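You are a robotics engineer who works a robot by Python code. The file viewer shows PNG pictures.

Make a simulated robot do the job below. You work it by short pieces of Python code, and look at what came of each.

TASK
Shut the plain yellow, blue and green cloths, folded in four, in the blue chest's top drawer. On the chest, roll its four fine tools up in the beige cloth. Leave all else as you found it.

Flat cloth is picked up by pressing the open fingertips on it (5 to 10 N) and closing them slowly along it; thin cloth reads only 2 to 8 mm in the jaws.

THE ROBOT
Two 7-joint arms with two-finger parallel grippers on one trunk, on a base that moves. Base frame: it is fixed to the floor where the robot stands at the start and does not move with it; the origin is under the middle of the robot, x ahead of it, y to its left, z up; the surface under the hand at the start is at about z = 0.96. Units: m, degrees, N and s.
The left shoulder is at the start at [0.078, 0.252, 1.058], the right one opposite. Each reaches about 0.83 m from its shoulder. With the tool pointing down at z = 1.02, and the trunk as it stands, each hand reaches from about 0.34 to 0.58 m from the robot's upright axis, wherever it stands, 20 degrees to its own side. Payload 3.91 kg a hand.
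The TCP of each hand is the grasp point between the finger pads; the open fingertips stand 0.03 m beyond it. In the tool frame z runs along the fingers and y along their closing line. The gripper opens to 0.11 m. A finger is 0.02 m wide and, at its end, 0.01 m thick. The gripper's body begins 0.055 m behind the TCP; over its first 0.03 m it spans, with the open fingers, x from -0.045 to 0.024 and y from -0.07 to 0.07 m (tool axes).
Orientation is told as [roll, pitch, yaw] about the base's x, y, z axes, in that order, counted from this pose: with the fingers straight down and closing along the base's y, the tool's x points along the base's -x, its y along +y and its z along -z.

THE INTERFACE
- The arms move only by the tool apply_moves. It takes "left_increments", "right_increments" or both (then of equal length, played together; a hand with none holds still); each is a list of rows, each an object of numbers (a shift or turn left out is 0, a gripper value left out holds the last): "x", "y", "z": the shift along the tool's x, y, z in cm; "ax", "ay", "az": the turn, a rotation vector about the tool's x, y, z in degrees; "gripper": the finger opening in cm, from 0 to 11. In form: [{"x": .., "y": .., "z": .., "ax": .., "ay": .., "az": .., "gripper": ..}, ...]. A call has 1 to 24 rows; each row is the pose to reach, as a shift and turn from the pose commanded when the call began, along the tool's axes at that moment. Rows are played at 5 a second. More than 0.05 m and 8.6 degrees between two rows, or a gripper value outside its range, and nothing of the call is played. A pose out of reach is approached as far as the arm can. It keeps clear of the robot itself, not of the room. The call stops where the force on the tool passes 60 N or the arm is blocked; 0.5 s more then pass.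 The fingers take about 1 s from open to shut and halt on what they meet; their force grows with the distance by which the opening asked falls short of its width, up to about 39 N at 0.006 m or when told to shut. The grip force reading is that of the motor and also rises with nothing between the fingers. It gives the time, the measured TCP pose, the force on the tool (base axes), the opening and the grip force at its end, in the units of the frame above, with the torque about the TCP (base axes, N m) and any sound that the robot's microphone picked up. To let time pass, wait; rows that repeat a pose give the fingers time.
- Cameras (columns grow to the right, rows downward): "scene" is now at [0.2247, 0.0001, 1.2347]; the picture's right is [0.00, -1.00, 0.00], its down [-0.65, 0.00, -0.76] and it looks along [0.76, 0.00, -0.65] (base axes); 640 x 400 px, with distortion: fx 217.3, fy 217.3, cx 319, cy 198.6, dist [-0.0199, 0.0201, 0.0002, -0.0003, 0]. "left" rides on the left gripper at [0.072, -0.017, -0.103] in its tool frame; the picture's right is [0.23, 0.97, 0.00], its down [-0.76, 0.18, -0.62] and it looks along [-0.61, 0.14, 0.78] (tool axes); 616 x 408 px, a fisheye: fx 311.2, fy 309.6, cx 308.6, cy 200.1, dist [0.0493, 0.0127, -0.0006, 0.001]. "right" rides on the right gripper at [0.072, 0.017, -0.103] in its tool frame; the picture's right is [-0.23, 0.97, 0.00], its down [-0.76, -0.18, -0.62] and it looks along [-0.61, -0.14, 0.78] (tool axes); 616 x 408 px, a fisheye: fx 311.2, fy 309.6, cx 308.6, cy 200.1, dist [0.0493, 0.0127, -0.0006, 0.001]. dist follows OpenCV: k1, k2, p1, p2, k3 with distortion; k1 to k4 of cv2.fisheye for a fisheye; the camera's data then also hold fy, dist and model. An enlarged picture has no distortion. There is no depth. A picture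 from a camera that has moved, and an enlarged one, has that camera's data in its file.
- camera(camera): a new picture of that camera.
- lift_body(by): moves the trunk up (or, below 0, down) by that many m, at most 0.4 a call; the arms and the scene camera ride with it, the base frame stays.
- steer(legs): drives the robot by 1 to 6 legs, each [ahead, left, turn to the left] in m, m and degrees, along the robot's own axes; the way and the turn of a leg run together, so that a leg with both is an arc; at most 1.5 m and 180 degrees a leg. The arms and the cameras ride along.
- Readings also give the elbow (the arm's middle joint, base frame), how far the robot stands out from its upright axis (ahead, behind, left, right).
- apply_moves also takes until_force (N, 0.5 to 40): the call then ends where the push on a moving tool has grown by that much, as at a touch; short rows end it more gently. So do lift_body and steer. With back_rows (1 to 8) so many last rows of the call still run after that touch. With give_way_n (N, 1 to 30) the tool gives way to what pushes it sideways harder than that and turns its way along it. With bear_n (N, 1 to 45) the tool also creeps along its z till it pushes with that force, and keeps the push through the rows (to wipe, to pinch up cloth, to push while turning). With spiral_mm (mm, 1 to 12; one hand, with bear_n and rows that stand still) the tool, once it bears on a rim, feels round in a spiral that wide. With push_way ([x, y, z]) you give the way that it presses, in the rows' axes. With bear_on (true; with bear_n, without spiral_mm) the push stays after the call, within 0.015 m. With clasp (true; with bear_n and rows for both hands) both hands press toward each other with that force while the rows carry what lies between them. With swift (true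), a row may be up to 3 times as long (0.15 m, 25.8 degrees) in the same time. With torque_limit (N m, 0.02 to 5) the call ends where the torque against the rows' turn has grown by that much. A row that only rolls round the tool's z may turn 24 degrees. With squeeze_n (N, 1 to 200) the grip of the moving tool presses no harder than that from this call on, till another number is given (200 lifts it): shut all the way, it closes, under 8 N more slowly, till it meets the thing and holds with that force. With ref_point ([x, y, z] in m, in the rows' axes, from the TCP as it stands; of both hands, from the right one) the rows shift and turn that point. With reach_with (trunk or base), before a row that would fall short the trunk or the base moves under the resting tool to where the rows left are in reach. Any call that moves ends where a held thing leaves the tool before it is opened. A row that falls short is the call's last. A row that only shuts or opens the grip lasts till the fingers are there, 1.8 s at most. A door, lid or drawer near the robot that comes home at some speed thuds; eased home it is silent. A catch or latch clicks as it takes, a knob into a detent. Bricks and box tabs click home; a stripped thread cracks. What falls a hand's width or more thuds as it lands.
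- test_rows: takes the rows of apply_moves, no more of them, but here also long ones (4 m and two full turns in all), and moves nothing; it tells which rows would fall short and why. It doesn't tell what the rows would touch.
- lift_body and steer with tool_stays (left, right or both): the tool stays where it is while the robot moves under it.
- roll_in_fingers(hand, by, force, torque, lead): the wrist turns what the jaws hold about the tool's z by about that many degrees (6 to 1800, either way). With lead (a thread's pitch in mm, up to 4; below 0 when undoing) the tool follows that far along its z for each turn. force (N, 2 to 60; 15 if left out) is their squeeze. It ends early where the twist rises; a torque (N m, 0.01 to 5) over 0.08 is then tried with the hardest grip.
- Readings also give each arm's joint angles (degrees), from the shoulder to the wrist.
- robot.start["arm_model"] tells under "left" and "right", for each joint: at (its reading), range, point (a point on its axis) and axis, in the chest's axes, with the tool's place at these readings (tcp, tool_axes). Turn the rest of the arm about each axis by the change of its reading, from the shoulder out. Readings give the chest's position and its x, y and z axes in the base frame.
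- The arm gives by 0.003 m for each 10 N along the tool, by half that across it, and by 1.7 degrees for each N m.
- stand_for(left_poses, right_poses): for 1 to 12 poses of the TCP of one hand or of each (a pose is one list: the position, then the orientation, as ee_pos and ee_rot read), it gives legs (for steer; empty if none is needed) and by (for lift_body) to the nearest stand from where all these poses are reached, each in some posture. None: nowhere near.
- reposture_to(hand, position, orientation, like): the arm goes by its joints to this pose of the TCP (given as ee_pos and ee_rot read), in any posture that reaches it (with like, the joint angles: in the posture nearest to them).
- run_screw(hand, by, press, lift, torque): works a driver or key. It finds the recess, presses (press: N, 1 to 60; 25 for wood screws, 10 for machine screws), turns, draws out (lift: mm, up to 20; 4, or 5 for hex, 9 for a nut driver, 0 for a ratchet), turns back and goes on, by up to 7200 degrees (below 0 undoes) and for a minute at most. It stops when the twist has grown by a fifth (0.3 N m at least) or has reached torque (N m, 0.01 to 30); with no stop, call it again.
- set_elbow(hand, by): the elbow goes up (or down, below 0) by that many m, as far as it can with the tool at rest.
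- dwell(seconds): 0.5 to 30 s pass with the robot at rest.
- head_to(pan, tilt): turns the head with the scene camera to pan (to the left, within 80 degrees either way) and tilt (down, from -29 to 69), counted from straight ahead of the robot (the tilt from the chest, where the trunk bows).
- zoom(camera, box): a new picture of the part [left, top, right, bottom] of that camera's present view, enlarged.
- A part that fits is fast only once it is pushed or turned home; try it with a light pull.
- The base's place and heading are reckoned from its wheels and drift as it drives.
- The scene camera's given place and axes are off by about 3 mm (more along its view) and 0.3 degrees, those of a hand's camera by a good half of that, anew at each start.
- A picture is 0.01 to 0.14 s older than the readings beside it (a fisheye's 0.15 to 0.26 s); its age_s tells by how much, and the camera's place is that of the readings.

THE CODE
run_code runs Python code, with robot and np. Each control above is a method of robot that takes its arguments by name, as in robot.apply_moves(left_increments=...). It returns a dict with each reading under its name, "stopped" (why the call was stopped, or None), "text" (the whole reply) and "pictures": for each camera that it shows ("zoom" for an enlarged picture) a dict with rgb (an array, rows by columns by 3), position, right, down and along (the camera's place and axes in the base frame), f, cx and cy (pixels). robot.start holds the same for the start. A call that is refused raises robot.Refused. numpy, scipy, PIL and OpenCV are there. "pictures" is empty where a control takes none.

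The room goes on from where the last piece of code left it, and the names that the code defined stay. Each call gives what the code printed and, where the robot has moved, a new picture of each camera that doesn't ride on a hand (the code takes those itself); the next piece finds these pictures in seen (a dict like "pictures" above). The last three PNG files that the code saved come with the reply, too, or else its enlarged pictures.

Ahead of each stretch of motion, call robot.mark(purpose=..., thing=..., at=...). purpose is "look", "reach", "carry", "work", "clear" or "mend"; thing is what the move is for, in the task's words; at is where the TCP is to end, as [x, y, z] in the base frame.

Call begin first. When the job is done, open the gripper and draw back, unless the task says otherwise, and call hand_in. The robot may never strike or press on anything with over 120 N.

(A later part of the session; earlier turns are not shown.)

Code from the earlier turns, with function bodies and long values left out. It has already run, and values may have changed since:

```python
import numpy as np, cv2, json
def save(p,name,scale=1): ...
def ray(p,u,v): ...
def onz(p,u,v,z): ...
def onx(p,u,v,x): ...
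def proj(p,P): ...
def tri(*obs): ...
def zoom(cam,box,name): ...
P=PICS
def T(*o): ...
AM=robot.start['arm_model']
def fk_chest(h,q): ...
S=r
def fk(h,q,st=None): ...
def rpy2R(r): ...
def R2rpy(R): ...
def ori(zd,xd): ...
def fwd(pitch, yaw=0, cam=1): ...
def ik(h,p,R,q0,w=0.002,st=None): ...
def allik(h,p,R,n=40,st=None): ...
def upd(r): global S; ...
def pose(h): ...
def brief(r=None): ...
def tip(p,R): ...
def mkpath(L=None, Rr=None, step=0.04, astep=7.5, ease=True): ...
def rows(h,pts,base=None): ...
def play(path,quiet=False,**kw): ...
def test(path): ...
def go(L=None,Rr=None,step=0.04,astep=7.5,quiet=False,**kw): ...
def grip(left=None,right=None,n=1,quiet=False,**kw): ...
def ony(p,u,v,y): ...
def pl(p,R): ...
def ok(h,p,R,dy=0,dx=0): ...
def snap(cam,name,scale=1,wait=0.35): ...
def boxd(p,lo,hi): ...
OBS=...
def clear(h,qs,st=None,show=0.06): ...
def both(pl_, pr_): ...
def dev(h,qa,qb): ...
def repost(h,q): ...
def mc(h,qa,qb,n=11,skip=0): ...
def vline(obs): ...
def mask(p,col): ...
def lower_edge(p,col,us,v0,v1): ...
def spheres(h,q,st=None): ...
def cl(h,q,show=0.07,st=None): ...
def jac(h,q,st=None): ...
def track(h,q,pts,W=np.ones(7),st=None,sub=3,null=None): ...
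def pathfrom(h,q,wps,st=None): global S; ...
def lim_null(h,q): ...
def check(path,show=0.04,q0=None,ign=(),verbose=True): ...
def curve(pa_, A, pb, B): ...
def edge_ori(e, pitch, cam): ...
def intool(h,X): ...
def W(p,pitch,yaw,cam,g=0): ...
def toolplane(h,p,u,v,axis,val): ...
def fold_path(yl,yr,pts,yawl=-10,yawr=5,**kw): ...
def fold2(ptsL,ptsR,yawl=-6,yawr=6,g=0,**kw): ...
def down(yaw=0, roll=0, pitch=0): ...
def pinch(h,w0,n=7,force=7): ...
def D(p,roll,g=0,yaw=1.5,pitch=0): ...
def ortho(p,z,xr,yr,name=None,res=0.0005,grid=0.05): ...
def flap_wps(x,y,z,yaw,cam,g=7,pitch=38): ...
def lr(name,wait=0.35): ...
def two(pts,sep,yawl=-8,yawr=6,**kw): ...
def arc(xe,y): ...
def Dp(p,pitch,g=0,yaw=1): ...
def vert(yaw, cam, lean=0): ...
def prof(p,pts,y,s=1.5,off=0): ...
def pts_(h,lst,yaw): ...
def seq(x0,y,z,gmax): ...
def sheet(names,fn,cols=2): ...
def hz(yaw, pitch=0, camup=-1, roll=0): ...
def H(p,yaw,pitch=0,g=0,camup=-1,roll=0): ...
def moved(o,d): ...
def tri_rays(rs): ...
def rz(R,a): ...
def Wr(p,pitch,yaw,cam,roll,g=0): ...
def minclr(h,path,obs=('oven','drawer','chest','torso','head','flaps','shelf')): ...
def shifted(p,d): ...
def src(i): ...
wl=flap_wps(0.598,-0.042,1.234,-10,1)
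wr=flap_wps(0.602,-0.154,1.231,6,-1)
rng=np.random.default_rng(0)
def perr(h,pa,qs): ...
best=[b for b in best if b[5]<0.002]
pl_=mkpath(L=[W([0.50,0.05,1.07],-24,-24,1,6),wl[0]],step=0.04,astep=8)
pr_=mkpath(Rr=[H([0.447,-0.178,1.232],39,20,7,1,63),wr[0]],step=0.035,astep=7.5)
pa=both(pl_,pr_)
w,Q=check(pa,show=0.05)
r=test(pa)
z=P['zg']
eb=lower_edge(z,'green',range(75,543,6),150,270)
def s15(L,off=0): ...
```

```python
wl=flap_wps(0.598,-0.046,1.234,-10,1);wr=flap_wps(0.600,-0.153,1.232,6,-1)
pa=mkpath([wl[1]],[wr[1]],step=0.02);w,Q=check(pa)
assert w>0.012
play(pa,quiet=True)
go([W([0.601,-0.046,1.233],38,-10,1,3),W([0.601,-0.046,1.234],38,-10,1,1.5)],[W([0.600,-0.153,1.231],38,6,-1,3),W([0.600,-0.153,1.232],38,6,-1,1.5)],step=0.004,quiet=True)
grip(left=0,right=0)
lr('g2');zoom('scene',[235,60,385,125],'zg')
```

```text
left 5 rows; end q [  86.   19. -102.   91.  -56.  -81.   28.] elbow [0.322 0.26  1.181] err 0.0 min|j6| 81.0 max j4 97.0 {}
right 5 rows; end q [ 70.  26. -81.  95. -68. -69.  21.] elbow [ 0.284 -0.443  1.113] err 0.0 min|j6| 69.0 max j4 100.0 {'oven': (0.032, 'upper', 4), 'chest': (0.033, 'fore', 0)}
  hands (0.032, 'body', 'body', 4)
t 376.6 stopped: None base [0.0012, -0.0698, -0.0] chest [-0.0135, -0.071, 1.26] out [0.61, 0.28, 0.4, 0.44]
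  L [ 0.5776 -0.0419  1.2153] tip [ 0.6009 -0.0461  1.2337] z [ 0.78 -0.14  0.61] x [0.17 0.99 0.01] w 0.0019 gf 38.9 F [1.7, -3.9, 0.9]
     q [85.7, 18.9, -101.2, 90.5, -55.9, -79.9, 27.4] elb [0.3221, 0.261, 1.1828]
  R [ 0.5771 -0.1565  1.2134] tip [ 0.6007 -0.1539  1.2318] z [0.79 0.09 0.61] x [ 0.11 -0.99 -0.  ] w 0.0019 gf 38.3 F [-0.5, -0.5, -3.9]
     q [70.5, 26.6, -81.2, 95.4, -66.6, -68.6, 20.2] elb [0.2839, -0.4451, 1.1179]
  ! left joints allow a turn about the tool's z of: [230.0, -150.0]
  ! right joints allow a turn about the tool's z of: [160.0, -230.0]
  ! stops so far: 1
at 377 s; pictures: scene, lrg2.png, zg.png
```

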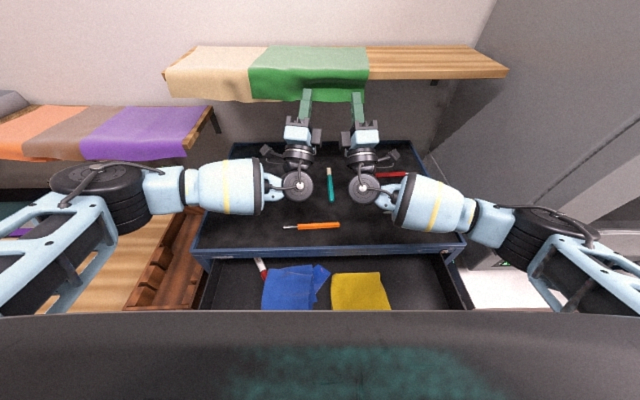

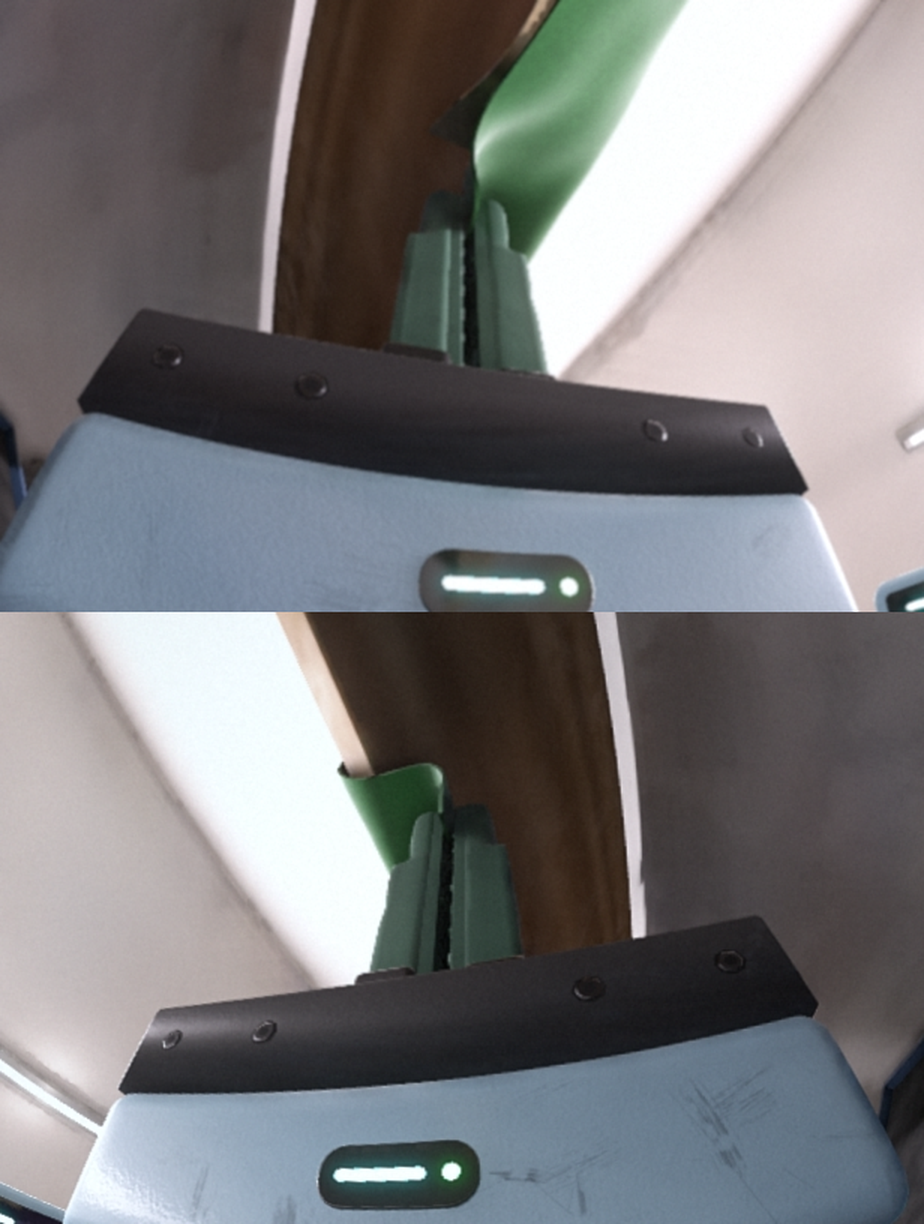

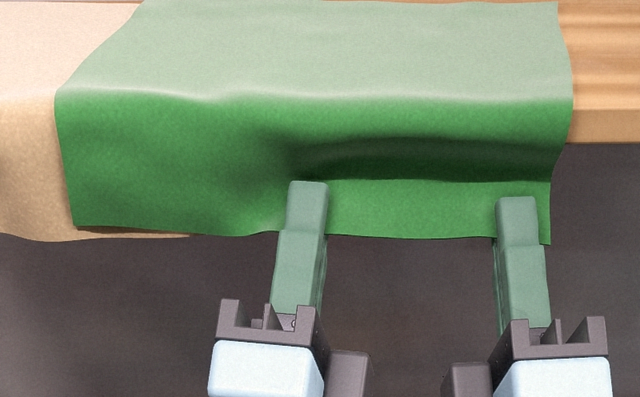

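```python
robot.mark(purpose='reach',thing="the green cloth's left corner",at=[float(v) for v in W([0.562,0.058,1.252],30,-5,1)[0]])
go([W([0.560,-0.046,1.25],30,-10,1)],[W([0.560,-0.153,1.25],30,6,-1)],step=0.012,quiet=True)
grip(left=0,squeeze_n=1,quiet=True)
pa=mkpath([W([0.563,0.035,1.252],30,-5,1)],step=0.008);w,Q=check(pa)
play(pa,until_force=9)
lr('g3');zoom('scene',[225,60,385,135],'zg')
```

```text
left 11 rows; end q [ 88.  34. -99. 113. -46. -83.  16.] elbow [0.293 0.343 1.204] err 0.0 min|j6| 82.0 max j4 113.0 {}
t 382.4 stopped: None base [0.0012, -0.0698, -0.0] chest [-0.0135, -0.0708, 1.2599] out [0.57, 0.28, 0.48, 0.46]
  L [0.5361 0.0347 1.2361] tip [0.562 0.032 1.251] z [ 0.86 -0.09  0.5 ] x [0.1  1.   0.01] w 0.0022 gf 4.1 F [1.1, -9.9, 0.6]
     q [88.7, 34.1, -99.7, 112.7, -45.5, -82.2, 16.7] elb [0.2938, 0.3429, 1.2051]
  R [ 0.533  -0.1526  1.235 ] tip [ 0.5587 -0.1495  1.2501] z [0.86 0.1  0.5 ] x [ 0.11 -0.99  0.01] w 0.0019 gf 38.4 F [0.3, 5.3, -3.4]
     q [70.3, 30.4, -78.6, 111.3, -53.4, -70.6, 4.6] elb [0.277, -0.466, 1.122]
  ! left joints allow a turn about the tool's z of: [220.0, -230.0]
  ! stops so far: 1
at 382 s; pictures: scene, lrg3.png, zg.png
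```

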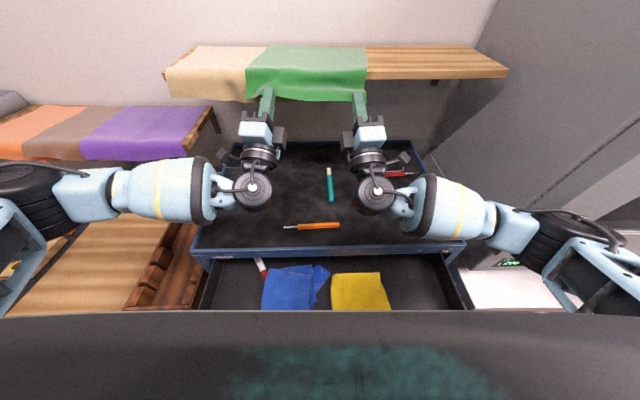

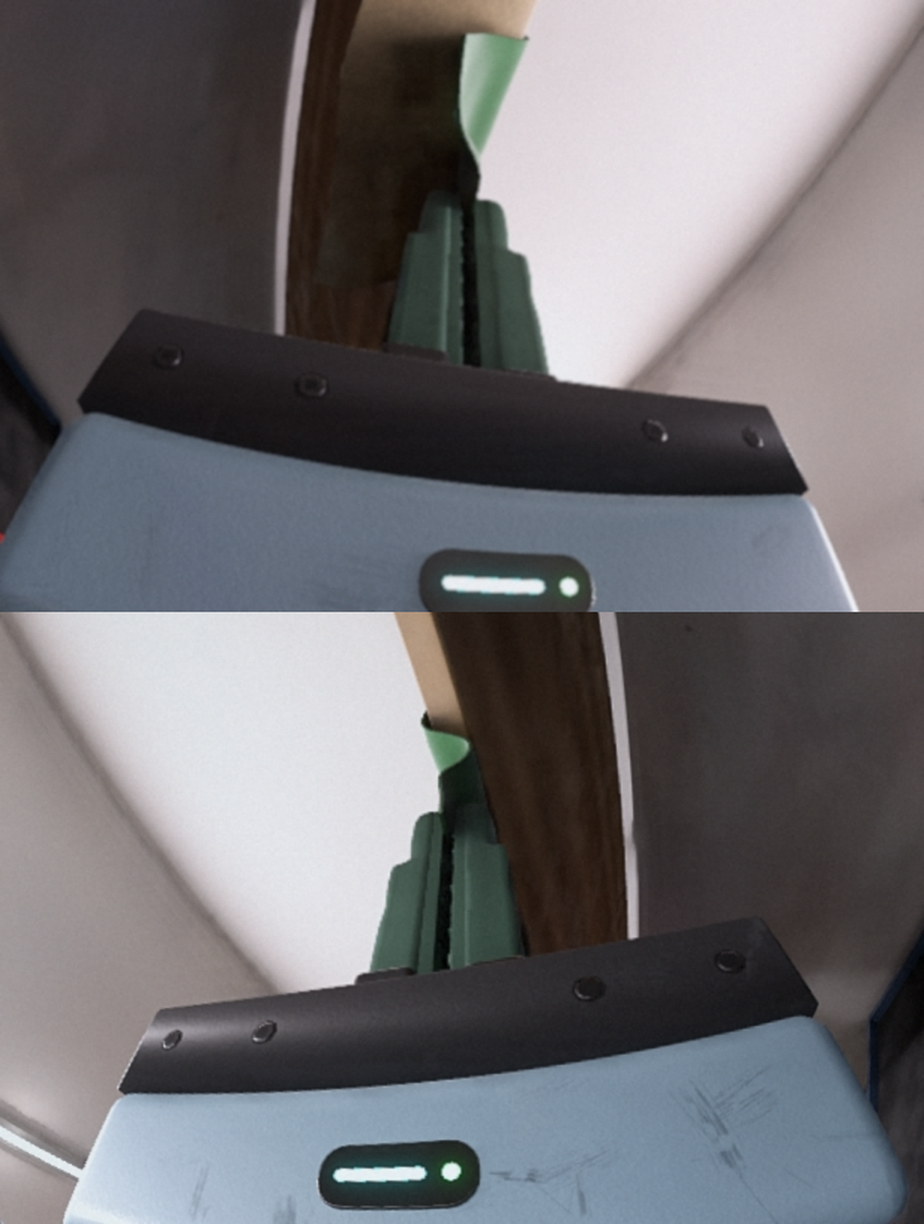

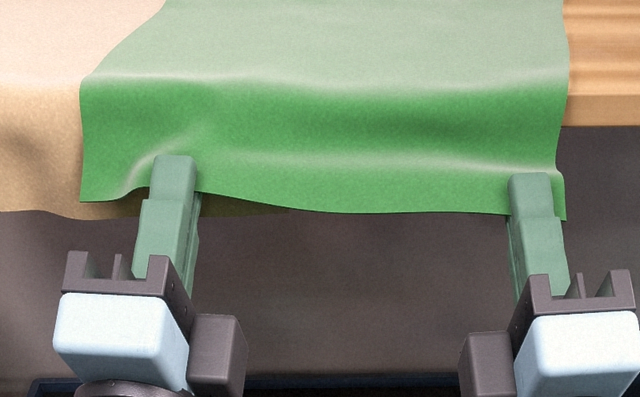

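```python
play(mkpath([W([0.565,0.044,1.251],30,-5,1)],step=0.008),until_force=9,quiet=True)
grip(left=1.8,quiet=True,squeeze_n=200)
go([W([0.568,0.052,1.250],32,-4,1,1.8),W([0.575,0.060,1.255],32,-4,1,1.8)],step=0.008,quiet=True)
grip(left=0)
lr('g4');zoom('scene',[225,60,385,135],'zg')
```

```text
t 386.9 stopped: None base [0.0012, -0.0698, -0.0] chest [-0.0134, -0.071, 1.2599] out [0.58, 0.28, 0.49, 0.46]
  L [0.5517 0.0675 1.238 ] tip [0.5771 0.0665 1.2539] z [ 0.85 -0.03  0.53] x [ 0.04  1.   -0.01] w 0.0019 gf 39.0 F [1.6, -3.8, 0.8]
     q [87.5, 36.8, -98.5, 110.0, -48.2, -81.6, 19.0] elb [0.285, 0.3562, 1.2011]
  R [ 0.5338 -0.1554  1.2349] tip [ 0.5596 -0.1526  1.25  ] z [0.86 0.09 0.5 ] x [ 0.11 -0.99  0.01] w 0.0019 gf 39.2 F [0.1, -0.5, -3.7]
     q [70.2, 30.5, -78.5, 111.3, -53.5, -70.9, 4.6] elb [0.276, -0.4669, 1.1221]
  ! left joints allow a turn about the tool's z of: [220.0, -230.0]
  ! stops so far: 1
at 387 s; pictures: scene, lrg4.png, zg.png
```

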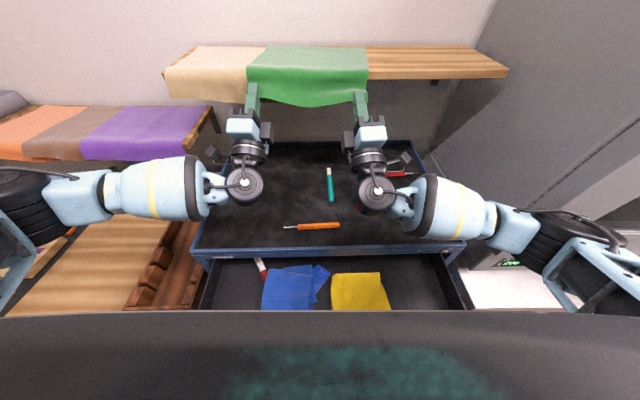

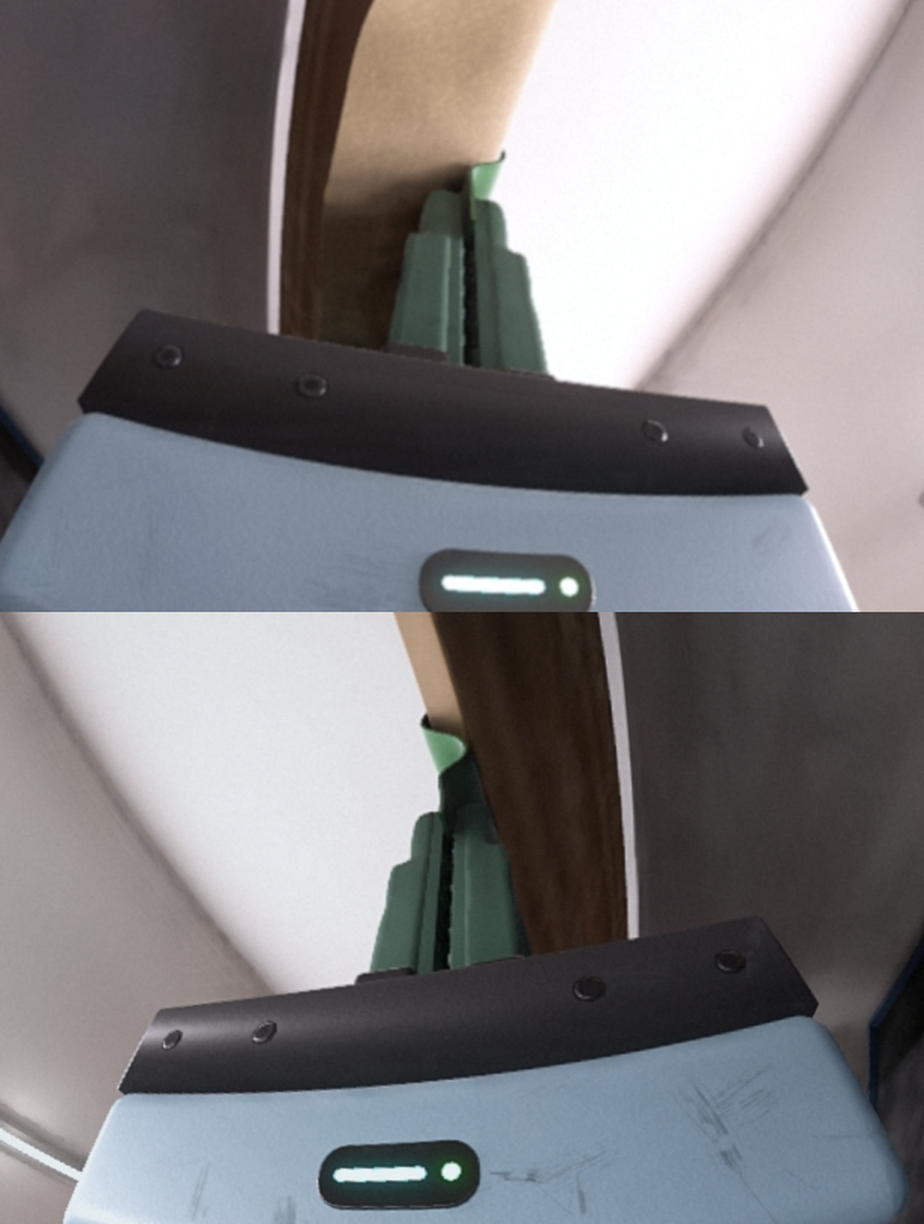

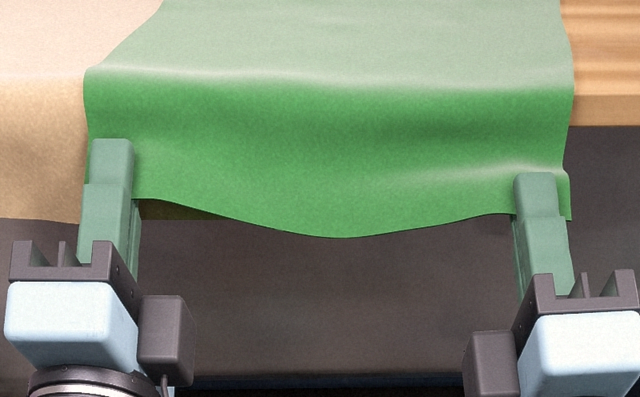

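```python
for pts in ([(0.545,-0.15,1.30,12),(0.51,-0.13,1.32,-5),(0.485,-0.10,1.30,-14)],[(0.545,-0.15,1.29,15),(0.505,-0.135,1.30,0),(0.48,-0.10,1.28,-12)],[(0.52,-0.15,1.25,18),(0.485,-0.13,1.255,2),(0.478,-0.10,1.26,-10)],[(0.55,-0.145,1.31,10),(0.53,-0.12,1.35,-10),(0.50,-0.09,1.33,-18)]):
    pa=two(pts,0.222,yawl=-7,yawr=7,step=0.016,astep=5);w,Q=check(pa,show=0.05);test(pa)
```

```text
left 12 rows; end q [112.  58. -84. 138.  35. -77. -10.] elbow [0.203 0.446 1.311] err 0.0 min|j6| 76.0 max j4 138.0 {}
right 12 rows; end q [  89.   18.  -63.  126.   16. -106.  -22.] elbow [ 0.33  -0.399  1.22 ] err 0.0 min|j6| 71.0 max j4 127.0 {'oven': (0.005, 'upper', 5)}
12 rows: every row is in reach
left 11 rows; end q [109.  58. -86. 141.  27. -78.  -7.] elbow [0.202 0.449 1.297] err 0.0 min|j6| 76.0 max j4 141.0 {}
right 11 rows; end q [  85.   18.  -64.  128.   10. -105.  -22.] elbow [ 0.326 -0.4    1.197] err 0.0 min|j6| 71.0 max j4 130.0 {'oven': (0.007, 'upper', 5)}
11 rows: every row is in reach
left 11 rows; end q [105.  59. -88. 142.  19. -78.  -4.] elbow [0.202 0.451 1.282] err 0.0077 min|j6| 78.0 max j4 142.0 {}
right 11 rows; end q [  79.   18.  -65.  130.    2. -104.  -24.] elbow [ 0.318 -0.399  1.165] err 0.0 min|j6| 72.0 max j4 133.0 {'oven': (0.017, 'upper', 6)}
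11 rows: every row is in reach
left 13 rows; end q [118.  57. -83. 131.  46. -75. -16.] elbow [0.199 0.444 1.331] err 0.0 min|j6| 73.0 max j4 131.0 {}
right 13 rows; end q [  94.   15.  -60.  118.   24. -105.  -24.] elbow [ 0.335 -0.384  1.252] err 0.0 min|j6| 71.0 max j4 123.0 {'oven': (0.006, 'upper', 5)}
13 rows: every row is in reach
at 387 s; pictures: scene
```

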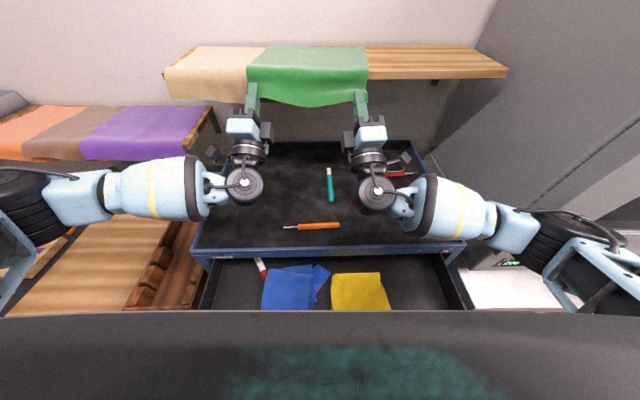

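```python
for yr in (0,-5,-10):
  for pts in ([(0.548,-0.145,1.28,17),(0.51,-0.125,1.29,2),(0.485,-0.095,1.275,-11)],):
    pa=mkpath([W([x+0.005,y+0.221,z+0.02],pt,-7,1) for x,y,z,pt in pts],[W([x,y,z],pt,yr,-1) for x,y,z,pt in pts],step=0.016,astep=5);print(yr);w,Q=check(pa,show=0.05)
```

```text
0
left 11 rows; end q [111.  59. -87. 139.  28. -75.  -8.] elbow [0.199 0.45  1.305] err 0.0 min|j6| 75.0 max j4 139.0 {}
right 11 rows; end q [  79.   11.  -62.  124.   -2. -111.  -28.] elbow [ 0.326 -0.358  1.165] err 0.0 min|j6| 72.0 max j4 126.0 {'oven': (0.021, 'upper', 2)}
-5
left 11 rows; end q [111.  59. -87. 139.  28. -75.  -8.] elbow [0.199 0.45  1.305] err 0.0 min|j6| 75.0 max j4 139.0 {}
right 11 rows; end q [  77.    6.  -61.  121.   -9. -113.  -32.] elbow [ 0.323 -0.33   1.15 ] err 0.0083 min|j6| 73.0 max j4 123.0 {'oven': (0.023, 'upper', 0)}
-10
left 11 rows; end q [111.  59. -87. 139.  28. -75.  -8.] elbow [0.199 0.45  1.305] err 0.0 min|j6| 75.0 max j4 139.0 {}
right 11 rows; end q [  73.    1.  -58.  118.  -18. -113.  -37.] elbow [ 0.316 -0.301  1.133] err 0.0168 min|j6| 73.0 max j4 120.0 {'oven': (0.024, 'upper', 0)}
at 387 s; pictures: none, as the robot has not moved
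```

```python
pts=[(0.548,-0.145,1.28,17),(0.512,-0.127,1.29,3)]
pa=mkpath([W([x+0.005,y+0.221,z+0.02],pt,-7,1) for x,y,z,pt in pts],[W([x,y,z],pt,0,-1) for x,y,z,pt in pts],step=0.014,astep=5);w,Q=check(pa,show=0.05);r=test(pa)
assert w>0.018 and 'every row' in r['text']
robot.mark(purpose='carry',thing='the green cloth',at=[0.45,0.16,1.22])
play(pa)
lr('g5');zoom('scene',[150,30,390,150],'zg')
```

```text
left 9 rows; end q [105.  51. -89. 135.   5. -77.  -1.] elbow [0.235 0.423 1.287] err 0.0 min|j6| 74.0 max j4 135.0 {}
right 9 rows; end q [ 78.  20. -67. 125. -14. -98. -24.] elbow [ 0.314 -0.411  1.159] err 0.0 min|j6| 72.0 max j4 125.0 {'oven': (0.021, 'upper', 2)}
9 rows: every row is in reach
t 389.6 stopped: None base [0.0012, -0.0699, -0.0] chest [-0.0131, -0.0711, 1.2599] out [0.52, 0.28, 0.56, 0.41]
  L [0.4871 0.0973 1.3091] tip [0.5168 0.0935 1.3106] z [ 0.99 -0.13  0.05] x [ 0.13  0.99 -0.  ] w 0.0019 gf 38.8 F [1.4, -5.7, 0.9]
     q [105.2, 51.6, -88.8, 135.0, 5.6, -76.3, -0.9] elb [0.2349, 0.423, 1.2861]
  R [ 0.4824 -0.1263  1.2882] tip [ 0.5124 -0.1264  1.2897] z [ 1.   -0.    0.05] x [-0. -1. -0.] w 0.0019 gf 39.0 F [1.0, 0.8, -2.9]
     q [77.4, 19.4, -66.1, 125.3, -14.2, -98.2, -25.2] elb [0.3131, -0.4079, 1.155]
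  ! left joints allow a turn about the tool's z of: [210.0, -260.0]
  ! right joints allow a turn about the tool's z of: [140.0, -230.0]
  ! stops so far: 1
at 390 s; pictures: scene, lrg5.png, zg.png
```

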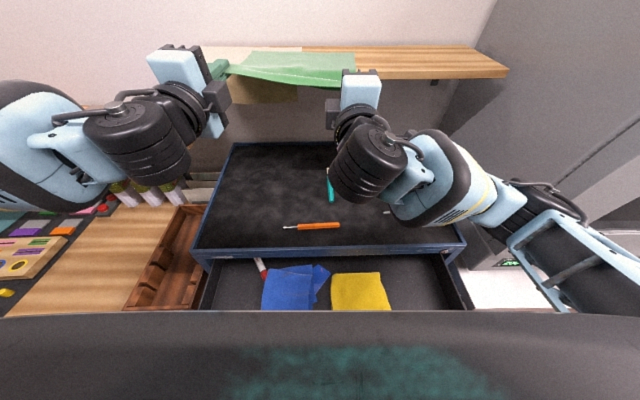

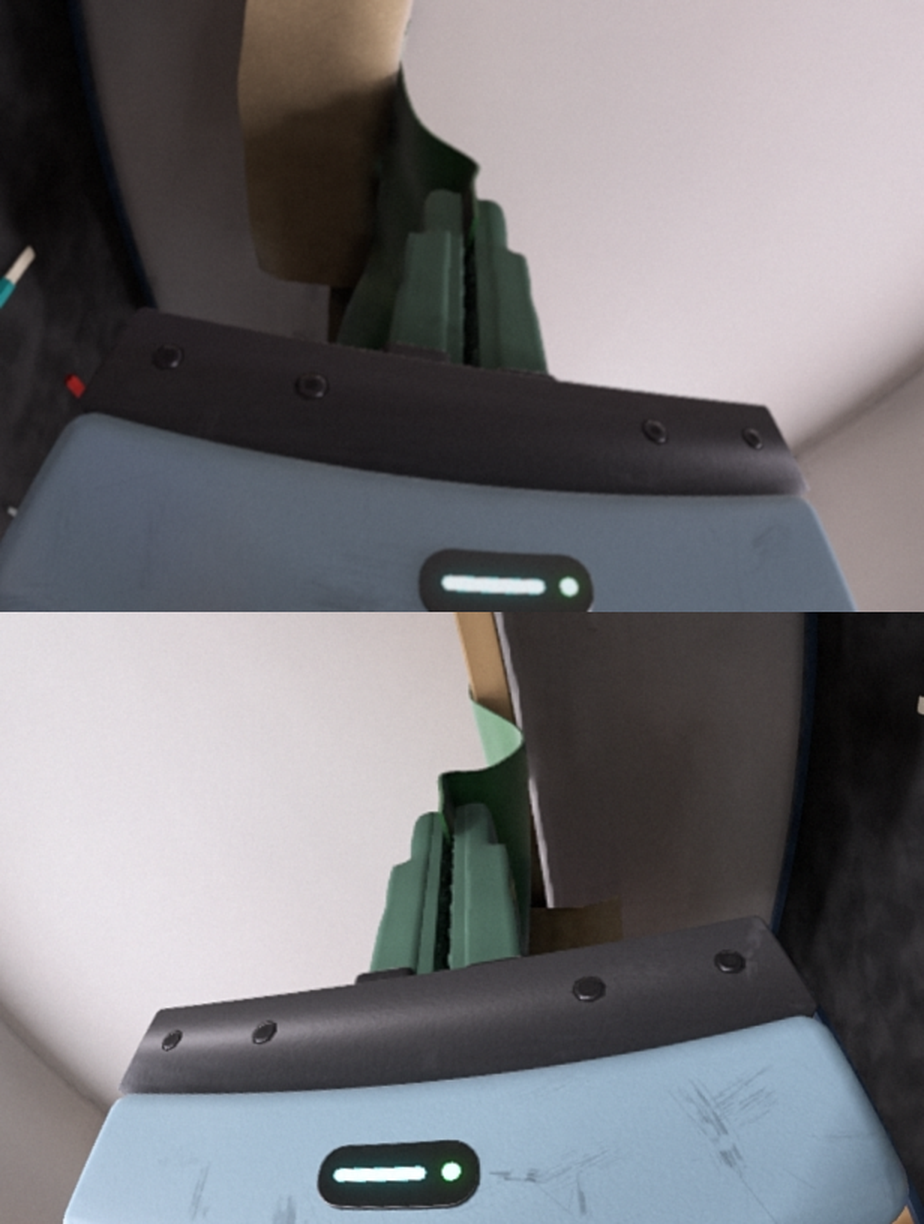

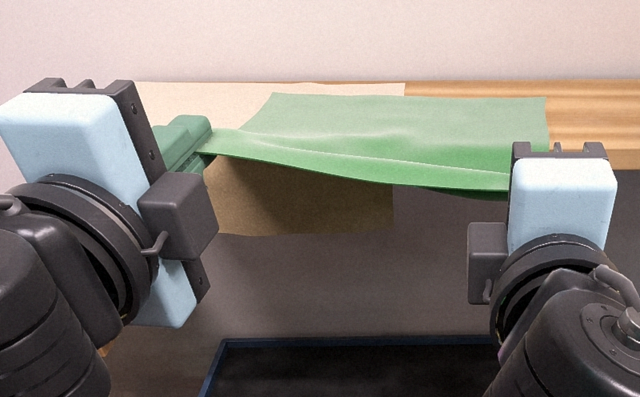

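```python
pts=[(0.485,-0.095,1.278,-11,0.012),(0.462,-0.058,1.245,-25,0.0)]
pa=mkpath([W([x,y+0.217,z+dz],pt,-8,1) for x,y,z,pt,dz in pts],[W([x+0.002,y,z],pt,3,-1) for x,y,z,pt,dz in pts],step=0.014,astep=5);w,Q=check(pa,show=0.05);r=test(pa)
if w>0.018 and 'every row' in r['text']:
    play(pa)
    lr('g6',wait=0.8);snap('scene','s2',2)
```

```text
left 9 rows; end q [112.  67. -87. 141.  45. -72. -15.] elbow [0.16  0.475 1.298] err 0.0 min|j6| 72.0 max j4 141.0 {}
right 9 rows; end q [  80.    3.  -59.  120.   10. -113.  -27.] elbow [ 0.328 -0.317  1.167] err 0.0169 min|j6| 100.0 max j4 126.0 {}
9 rows: every row is in reach
t 391.9 stopped: None base [0.0012, -0.0698, -0.0] chest [-0.0136, -0.071, 1.2601] out [0.47, 0.28, 0.61, 0.34]
  L [0.4344 0.1634 1.258 ] tip [0.4613 0.1597 1.2453] z [ 0.9  -0.12 -0.42] x [0.14 0.99 0.  ] w 0.0019 gf 38.4 F [0.8, -2.9, 0.9]
     q [112.7, 66.7, -87.1, 141.2, 45.1, -72.6, -15.1] elb [0.16, 0.4751, 1.2989]
  R [ 0.4365 -0.0601  1.2576] tip [ 0.4637 -0.0587  1.2449] z [ 0.91  0.05 -0.42] x [ 0.05 -1.    0.  ] w 0.0019 gf 39.3 F [1.0, -1.1, -1.7]
     q [88.5, 8.0, -66.9, 120.3, 20.5, -115.3, -15.4] elb [0.3369, -0.3421, 1.214]
  ! left joints allow a turn about the tool's z of: [180.0, -250.0]
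  ! right joints allow a turn about the tool's z of: [180.0, -210.0]
  ! stops so far: 1
at 394 s; pictures: scene, lrg6.png, s2.png
```

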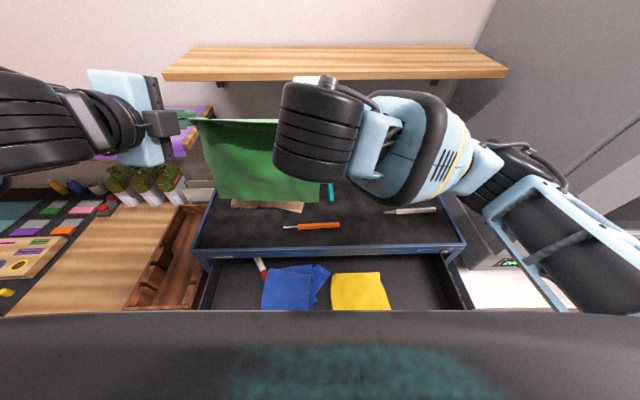

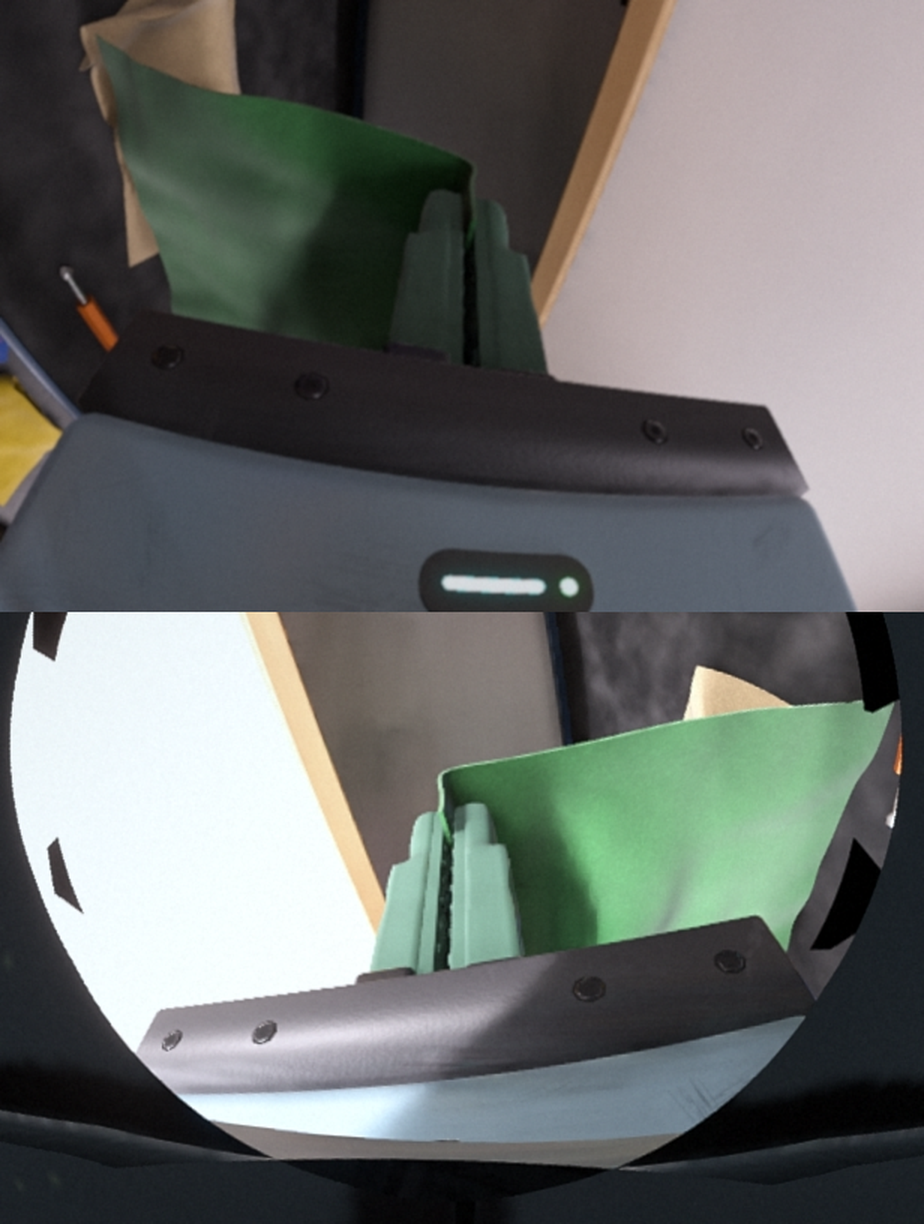

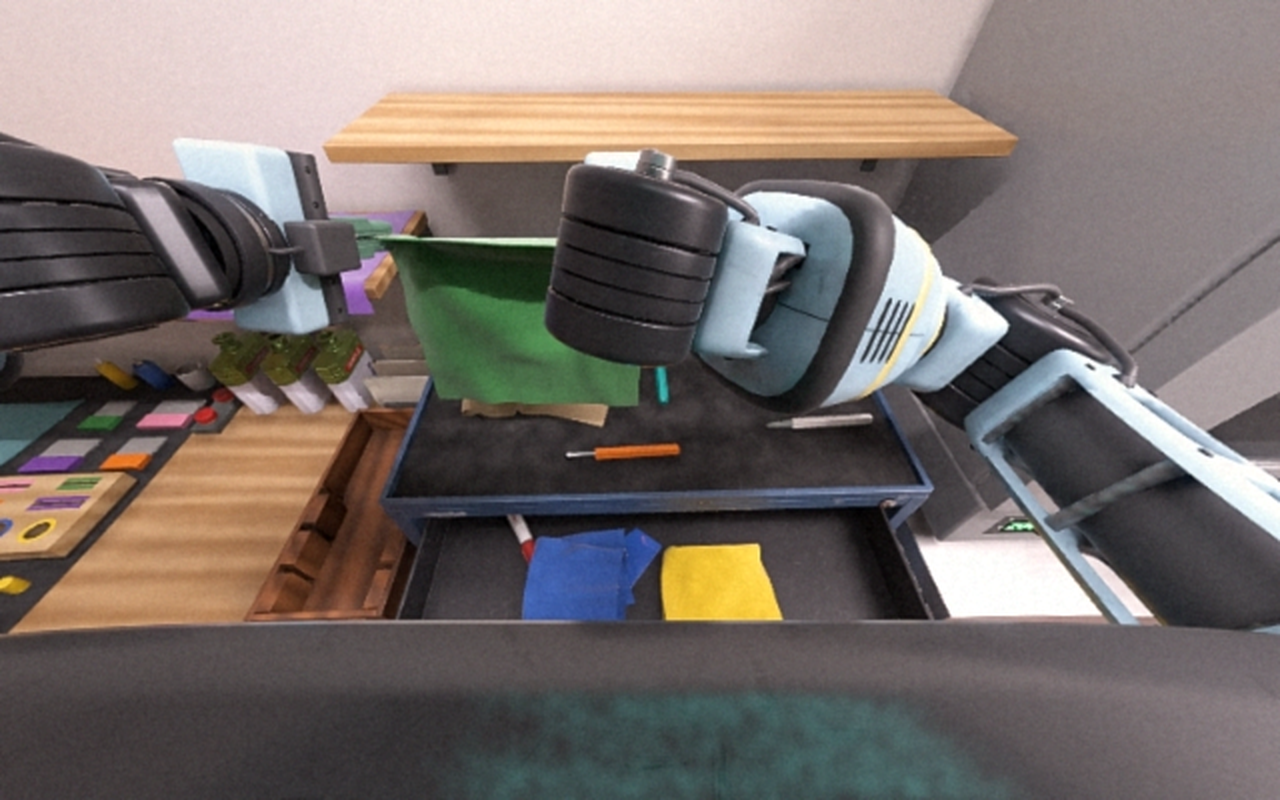

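```python
print([ (h,fk(h,np.array(S[h+'_joint angles']))[2][1].round(3)) for h in ('left','right')])
for nm,u,v in [('front L',462,415),('front R',604,426)]: print(nm,onz(P['s2'],u/2,v/2,0.96).round(3))
for u,v in [(130,265),(82,68),(83,28),(235,5),(240,92)]: print('L',onz(P['lg6'],u/1.5,v/1.5,0.965).round(3))
for u,v in [(697,667),(790,705)]: print('R',onz(P['rg6'],u/1.5,(v-612)/1.5,0.965).round(3))
print('shelf',[onz(P['s2'],u/2,v/2,1.283).round(3) for u,v in [(324,147),(394,93),(938,91),(1018,138)]])
for h,y in (('left',0.15),('left',0.05),('right',-0.3),('right',-0.2)):
  for x in (0.62,0.645,0.67):
    o=[]
    for pt in (0,10,20,30,40):
        R=down(0,0,pt);best=9
        for q0 in (S[h+'_joint angles'],[110,20,-80,40,90,-90,60],[100,10,-10,30,0,-100,0],[110,20,-150,30,90,90,0]):
            q,e=ik(h,tip([x,y,1.283],R),R,np.array(q0,float));best=min(best,e)
        o.append(round(best,3))
    print(h,y,x,o)
print(AM['left']['range'])
```

```text
[('left', array([0.006, 0.181, 1.257])), ('right', array([ 0.006, -0.323,  1.257]))]
front L [0.49  0.182 0.96 ]
front R [ 0.471 -0.023  0.96 ]
L [ 0.463 -0.01   0.965]
L [0.474 0.154 0.965]
L [0.48  0.179 0.965]
L [0.608 0.166 0.965]
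L [0.608 0.089 0.965]
R [ 0.604 -0.037  0.965]
R [ 0.515 -0.027  0.965]
shelf [array([0.573, 0.246, 1.283]), array([0.774, 0.252, 1.283]), array([ 0.782, -0.469,  1.283]), array([ 0.598, -0.466,  1.283])]
left 0.15 0.62 [np.float64(0.142), np.float64(0.0), np.float64(0.0), np.float64(0.0), np.float64(0.0)]
left 0.15 0.645 [np.float64(0.314), np.float64(0.041), np.float64(0.0), np.float64(0.0), np.float64(0.0)]
left 0.15 0.67 [np.float64(0.485), np.float64(0.21), np.float64(0.0), np.float64(0.0), np.float64(0.0)]
left 0.05 0.62 [np.float64(0.232), np.float64(0.0), np.float64(0.0), np.float64(0.0), np.float64(0.0)]
left 0.05 0.645 [np.float64(0.4), np.float64(0.131), np.float64(0.0), np.float64(0.0), np.float64(0.0)]
left 0.05 0.67 [np.float64(0.567), np.float64(0.297), np.float64(0.024), np.float64(0.0), np.float64(0.0)]
right -0.3 0.62 [np.float64(0.14), np.float64(0.0), np.float64(0.0), np.float64(0.0), np.float64(0.0)]
right -0.3 0.645 [np.float64(0.312), np.float64(0.039), np.float64(0.0), np.float64(0.0), np.float64(0.0)]
right -0.3 0.67 [np.float64(0.483), np.float64(0.208), np.float64(0.0), np.float64(0.0), np.float64(0.0)]
right -0.2 0.62 [np.float64(0.221), np.float64(0.0), np.float64(0.0), np.float64(0.0), np.float64(0.0)]
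right -0.2 0.645 [np.float64(0.39), np.float64(0.12), np.float64(0.0), np.float64(0.0), np.float64(0.0)]
right -0.2 0.67 [np.float64(0.558), np.float64(0.286), np.float64(0.013), np.float64(0.0), np.float64(0.0)]
[[-66.0, 170.0], [-23.0, 147.0], [-147.0, 147.0], [2.0, 144.0], [-164.0, 164.0], [-115.0, 115.0], [-172.0, 172.0]]
at 394 s; pictures: none, as the robot has not moved
```

```python
def minpitch(h,p,yaw=0,q0=None):
    for pt in range(0,50,2):
        R=down(yaw,0,pt)
        for q0_ in ([110,20,-80,40,90,-90,60],[110,5,-30,30,30,-100,10]):
            q,e=ik(h,tip(p,R),R,np.array(q0_,float))
            if e<0.004 and q[3]>14: return pt,q.round()
    return None
for p in ([0.61,0.10,1.283],[0.62,0.10,1.283],[0.635,0.10,1.283],[0.605,0.10,1.34],[0.59,0.10,1.38],[0.57,0.10,1.41],[0.53,0.10,1.41]):
    print(p,minpitch('left',p))
zoom('scene',[155,35,345,100],'zs')
# shelf's front top edge by the left hand camera and the scene camera
print(onz(P['lg6'],672/1.5,2/1.5,1.283),onz(P['lg6'],548/1.5,325/1.5,1.283))
print(P['s2']['position'])
```

```text
[0.61, 0.1, 1.283] (6, array([ 119.,    6.,  -83.,   28.,   90., -107.,   23.]))
[0.62, 0.1, 1.283] (8, array([ 119.,    5.,  -83.,   26.,   89., -105.,   22.]))
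[0.635, 0.1, 1.283] (12, array([ 119.,    6.,  -84.,   27.,   88., -101.,   22.]))
[0.605, 0.1, 1.34] (10, array([ 125.,    2.,  -83.,   20.,   89., -109.,   19.]))
[0.59, 0.1, 1.38] (12, array([ 129.,    2.,  -82.,   21.,   89., -111.,   19.]))
[0.57, 0.1, 1.41] (12, array([ 133.,    3.,  -91.,   20.,   99., -112.,   19.]))
[0.53, 0.1, 1.41] (4, array([ 142.,    4., -124.,   28.,  135., -112.,   21.]))
[0.4107 0.2446 1.283 ] [0.4565 0.1384 1.283 ]
[ 0.0931 -0.0709  1.4388]
at 396 s; pictures: zs.png
```

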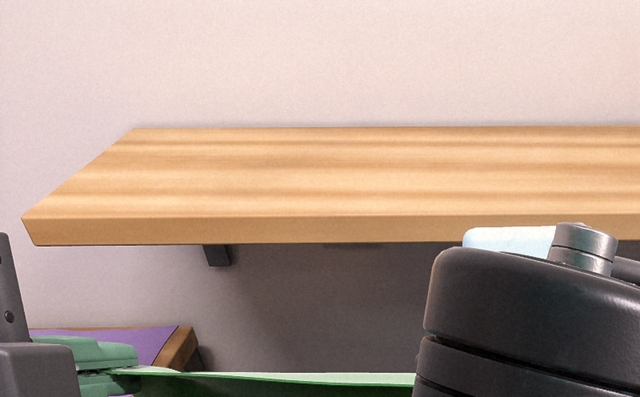

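```python
top_s=[(22,217),(200,216),(400,215),(630,214)];bot_s=[(35,246),(200,244),(400,242)]
def s15(L,off=0): return [((u+0.5)/1.5-0.5,(v-off+0.5)/1.5-0.5) for u,v in L]
print('bottom front',curve(P['lg6'],s15([(627,3),(590,110),(560,205),(533,290)]),P['zs'],bot_s+[(640,240),(900,238)]).round(4))
print('top front',curve(P['lg6'],s15([(674,3),(632,110),(590,215),(548,322)]),P['zs'],top_s+[(900,213)]).round(4))
print('corner',T(('zs',22,217,1),('z5',30,181,1)) if False else '')
```

```text
bottom front [[0.6217 0.2235 1.2517 0.0001]
 [0.6266 0.1547 1.2506 0.0001]
 [0.6224 0.0853 1.253  0.0001]
 [0.6096 0.0155 1.2579 0.0001]]
top front [[0.5996 0.2335 1.2762 0.0001]
 [0.6039 0.1714 1.2751 0.0001]
 [0.6038 0.0983 1.2754 0.0001]
 [0.5962 0.0047 1.2784 0.0001]]
corner
at 396 s; pictures: none, as the robot has not moved
```

```python
OBS['flaps']=([0.595,-0.47,1.25],[0.61,0.26,1.279]);OBS['shelf']=([0.595,-0.48,1.25],[0.85,0.27,1.279])
OBS['wall']=([0.79,-0.6,0.5],[1.0,1.2,2.0])
def two2(pts,sep=0.217,yl=-5,yr=9,dxr=0.0,**kw):
    return mkpath([W([x,y+sep,z],pt,yl,1) for x,y,z,pt in pts],[W([x+dxr,y,z],pt,yr,-1) for x,y,z,pt in pts],**kw)
pts=[(0.505,-0.045,1.33,-20),(0.555,-0.025,1.41,-12),(0.63,-0.02,1.425,-12),(0.705,-0.02,1.405,-15)]
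pa=two2(pts,dxr=0.008,step=[0.025,0.025,0.02,0.016],astep=5);w,Q=check(pa,show=0.05);r=test(pa)
ret=[(0.715,-0.02,1.365,-22),(0.69,-0.02,1.325,-32),(0.64,-0.02,1.303,-36),(0.597,-0.02,1.292,-36)]
pb=two2(pts+ret,dxr=0.008,step=0.025,astep=5);check(pb,show=0.05);r2=test(pb)
```

```text
left 18 rows; end q [117.  42. -84.  80.  54. -50. -44.] elbow [0.258 0.38  1.348] err 0.0 min|j6| 50.0 max j4 140.0 {}
right 18 rows; end q [107.  -5. -61.  52.  26. -63. -42.] elbow [ 0.329 -0.268  1.324] err 0.0009 min|j6| 63.0 max j4 119.0 {}
18 rows: every row is in reach
left 23 rows; end q [117.  53. -87. 103.  66. -68. -40.] elbow [0.218 0.428 1.333] err 0.0 min|j6| 50.0 max j4 140.0 {'shelf': (0.034, 'body', 18), 'flaps': (0.034, 'body', 18)}
right 23 rows; end q [ 98.   1. -61.  80.  36. -91. -36.] elbow [ 0.339 -0.304  1.275] err 0.0009 min|j6| 63.0 max j4 119.0 {'shelf': (0.03, 'body', 18), 'flaps': (0.03, 'body', 18)}
23 rows: every row is in reach
at 396 s; pictures: scene
```

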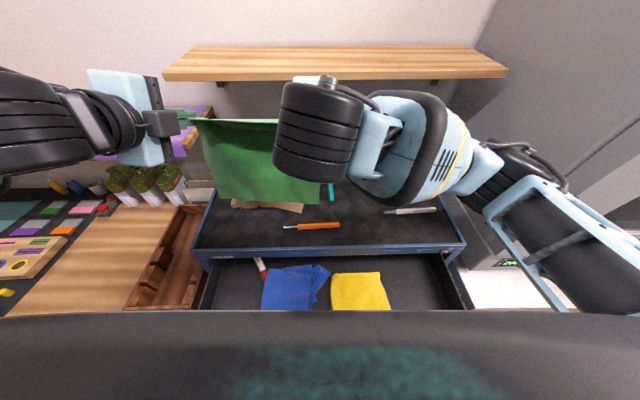

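```python
robot.mark(purpose='carry',thing='the green cloth',at=pa['left'][-1][0].tolist())
play(pa)
lr('g7',wait=0.6);zoom('scene',[170,0,350,110],'zs')
```

```text
t 399.7 stopped: None base [0.0012, -0.0698, -0.0] chest [-0.0141, -0.071, 1.2604] out [0.72, 0.28, 0.52, 0.31]
  L [0.676  0.1999 1.4127] tip [0.7049 0.1974 1.405 ] z [ 0.96 -0.08 -0.26] x [0.09 1.   0.  ] w 0.0019 gf 39.3 F [0.6, -3.0, 1.0]
     q [117.3, 41.8, -84.8, 79.9, 53.8, -49.7, -44.0] elb [0.257, 0.38, 1.35]
  R [ 0.6845 -0.0235  1.4133] tip [ 0.7132 -0.019   1.4057] z [ 0.96  0.15 -0.25] x [ 0.15 -0.99 -0.  ] w 0.0019 gf 39.1 F [0.8, -1.7, -3.0]
     q [105.6, -5.9, -58.2, 52.0, 23.3, -63.5, -43.7] elb [0.329, -0.2629, 1.3181]
  ! left joints allow a turn about the tool's z of: [150.0, -290.0]
  ! right joints allow a turn about the tool's z of: [140.0, -150.0]
  ! stops so far: 1
at 400 s; pictures: scene, lrg7.png, zs.png
```

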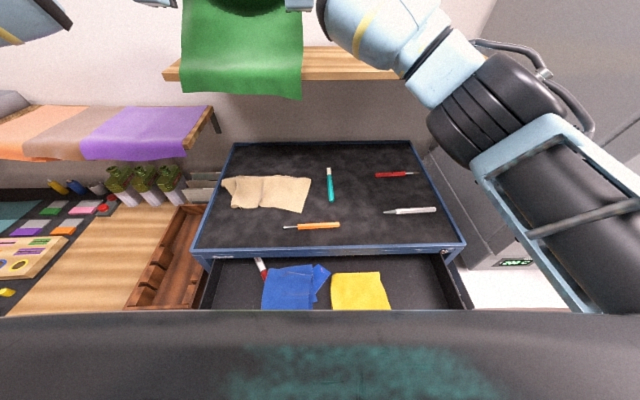

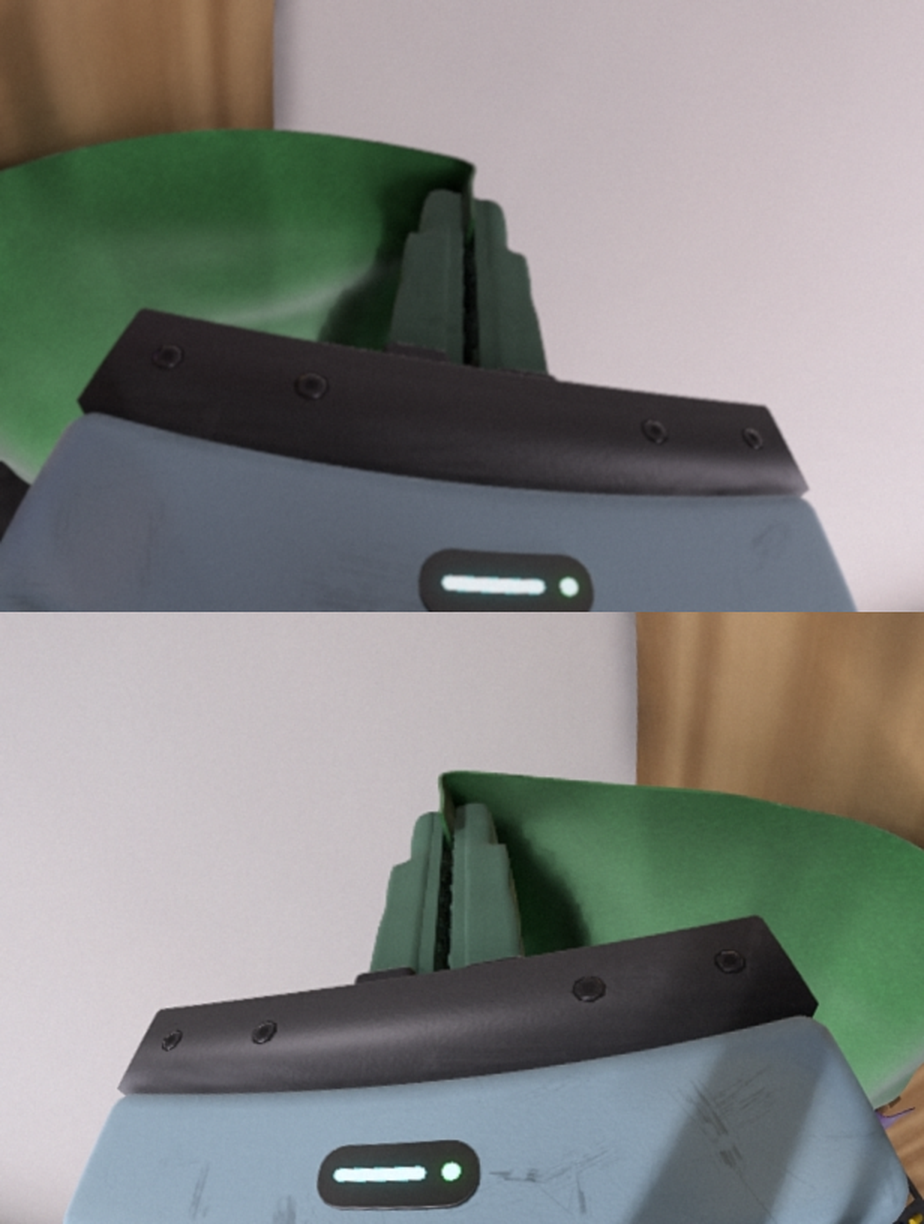

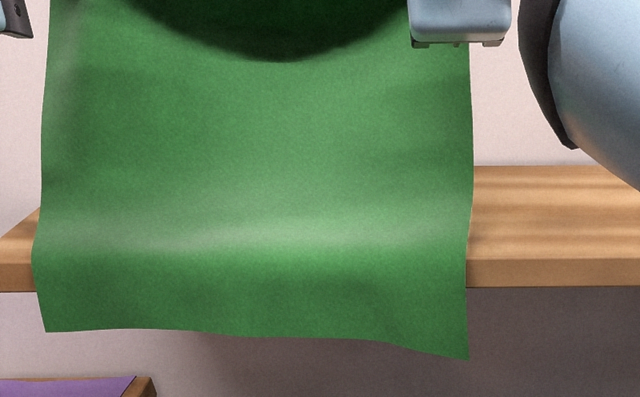

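```python
for u,v in [(46,331),(250,336),(380,341),(468,358)]: print([onx(P['zs'],u,v,x).round(3) for x in (0.58,0.59)])
print('bend',onx(P['zs'],32,258,0.595),onx(P['zs'],467,258,0.60))
zoom('scene',[205,150,345,240],'zb')
zoom('left',[0,40,60,200],'zl')
zoom('right',[556,80,616,240],'zr')
```

```text
[array([0.58 , 0.226, 1.244]), array([0.59 , 0.233, 1.239])]
[array([0.58 , 0.102, 1.241]), array([0.59 , 0.106, 1.237])]
[array([0.58 , 0.022, 1.238]), array([0.59 , 0.024, 1.233])]
[array([ 0.58 , -0.032,  1.227]), array([ 0.59 , -0.031,  1.223])]
bend [0.595  0.2244 1.2793] [ 0.6    -0.0329  1.2778]
at 400 s; pictures: zb.png, zl.png, zr.png
```

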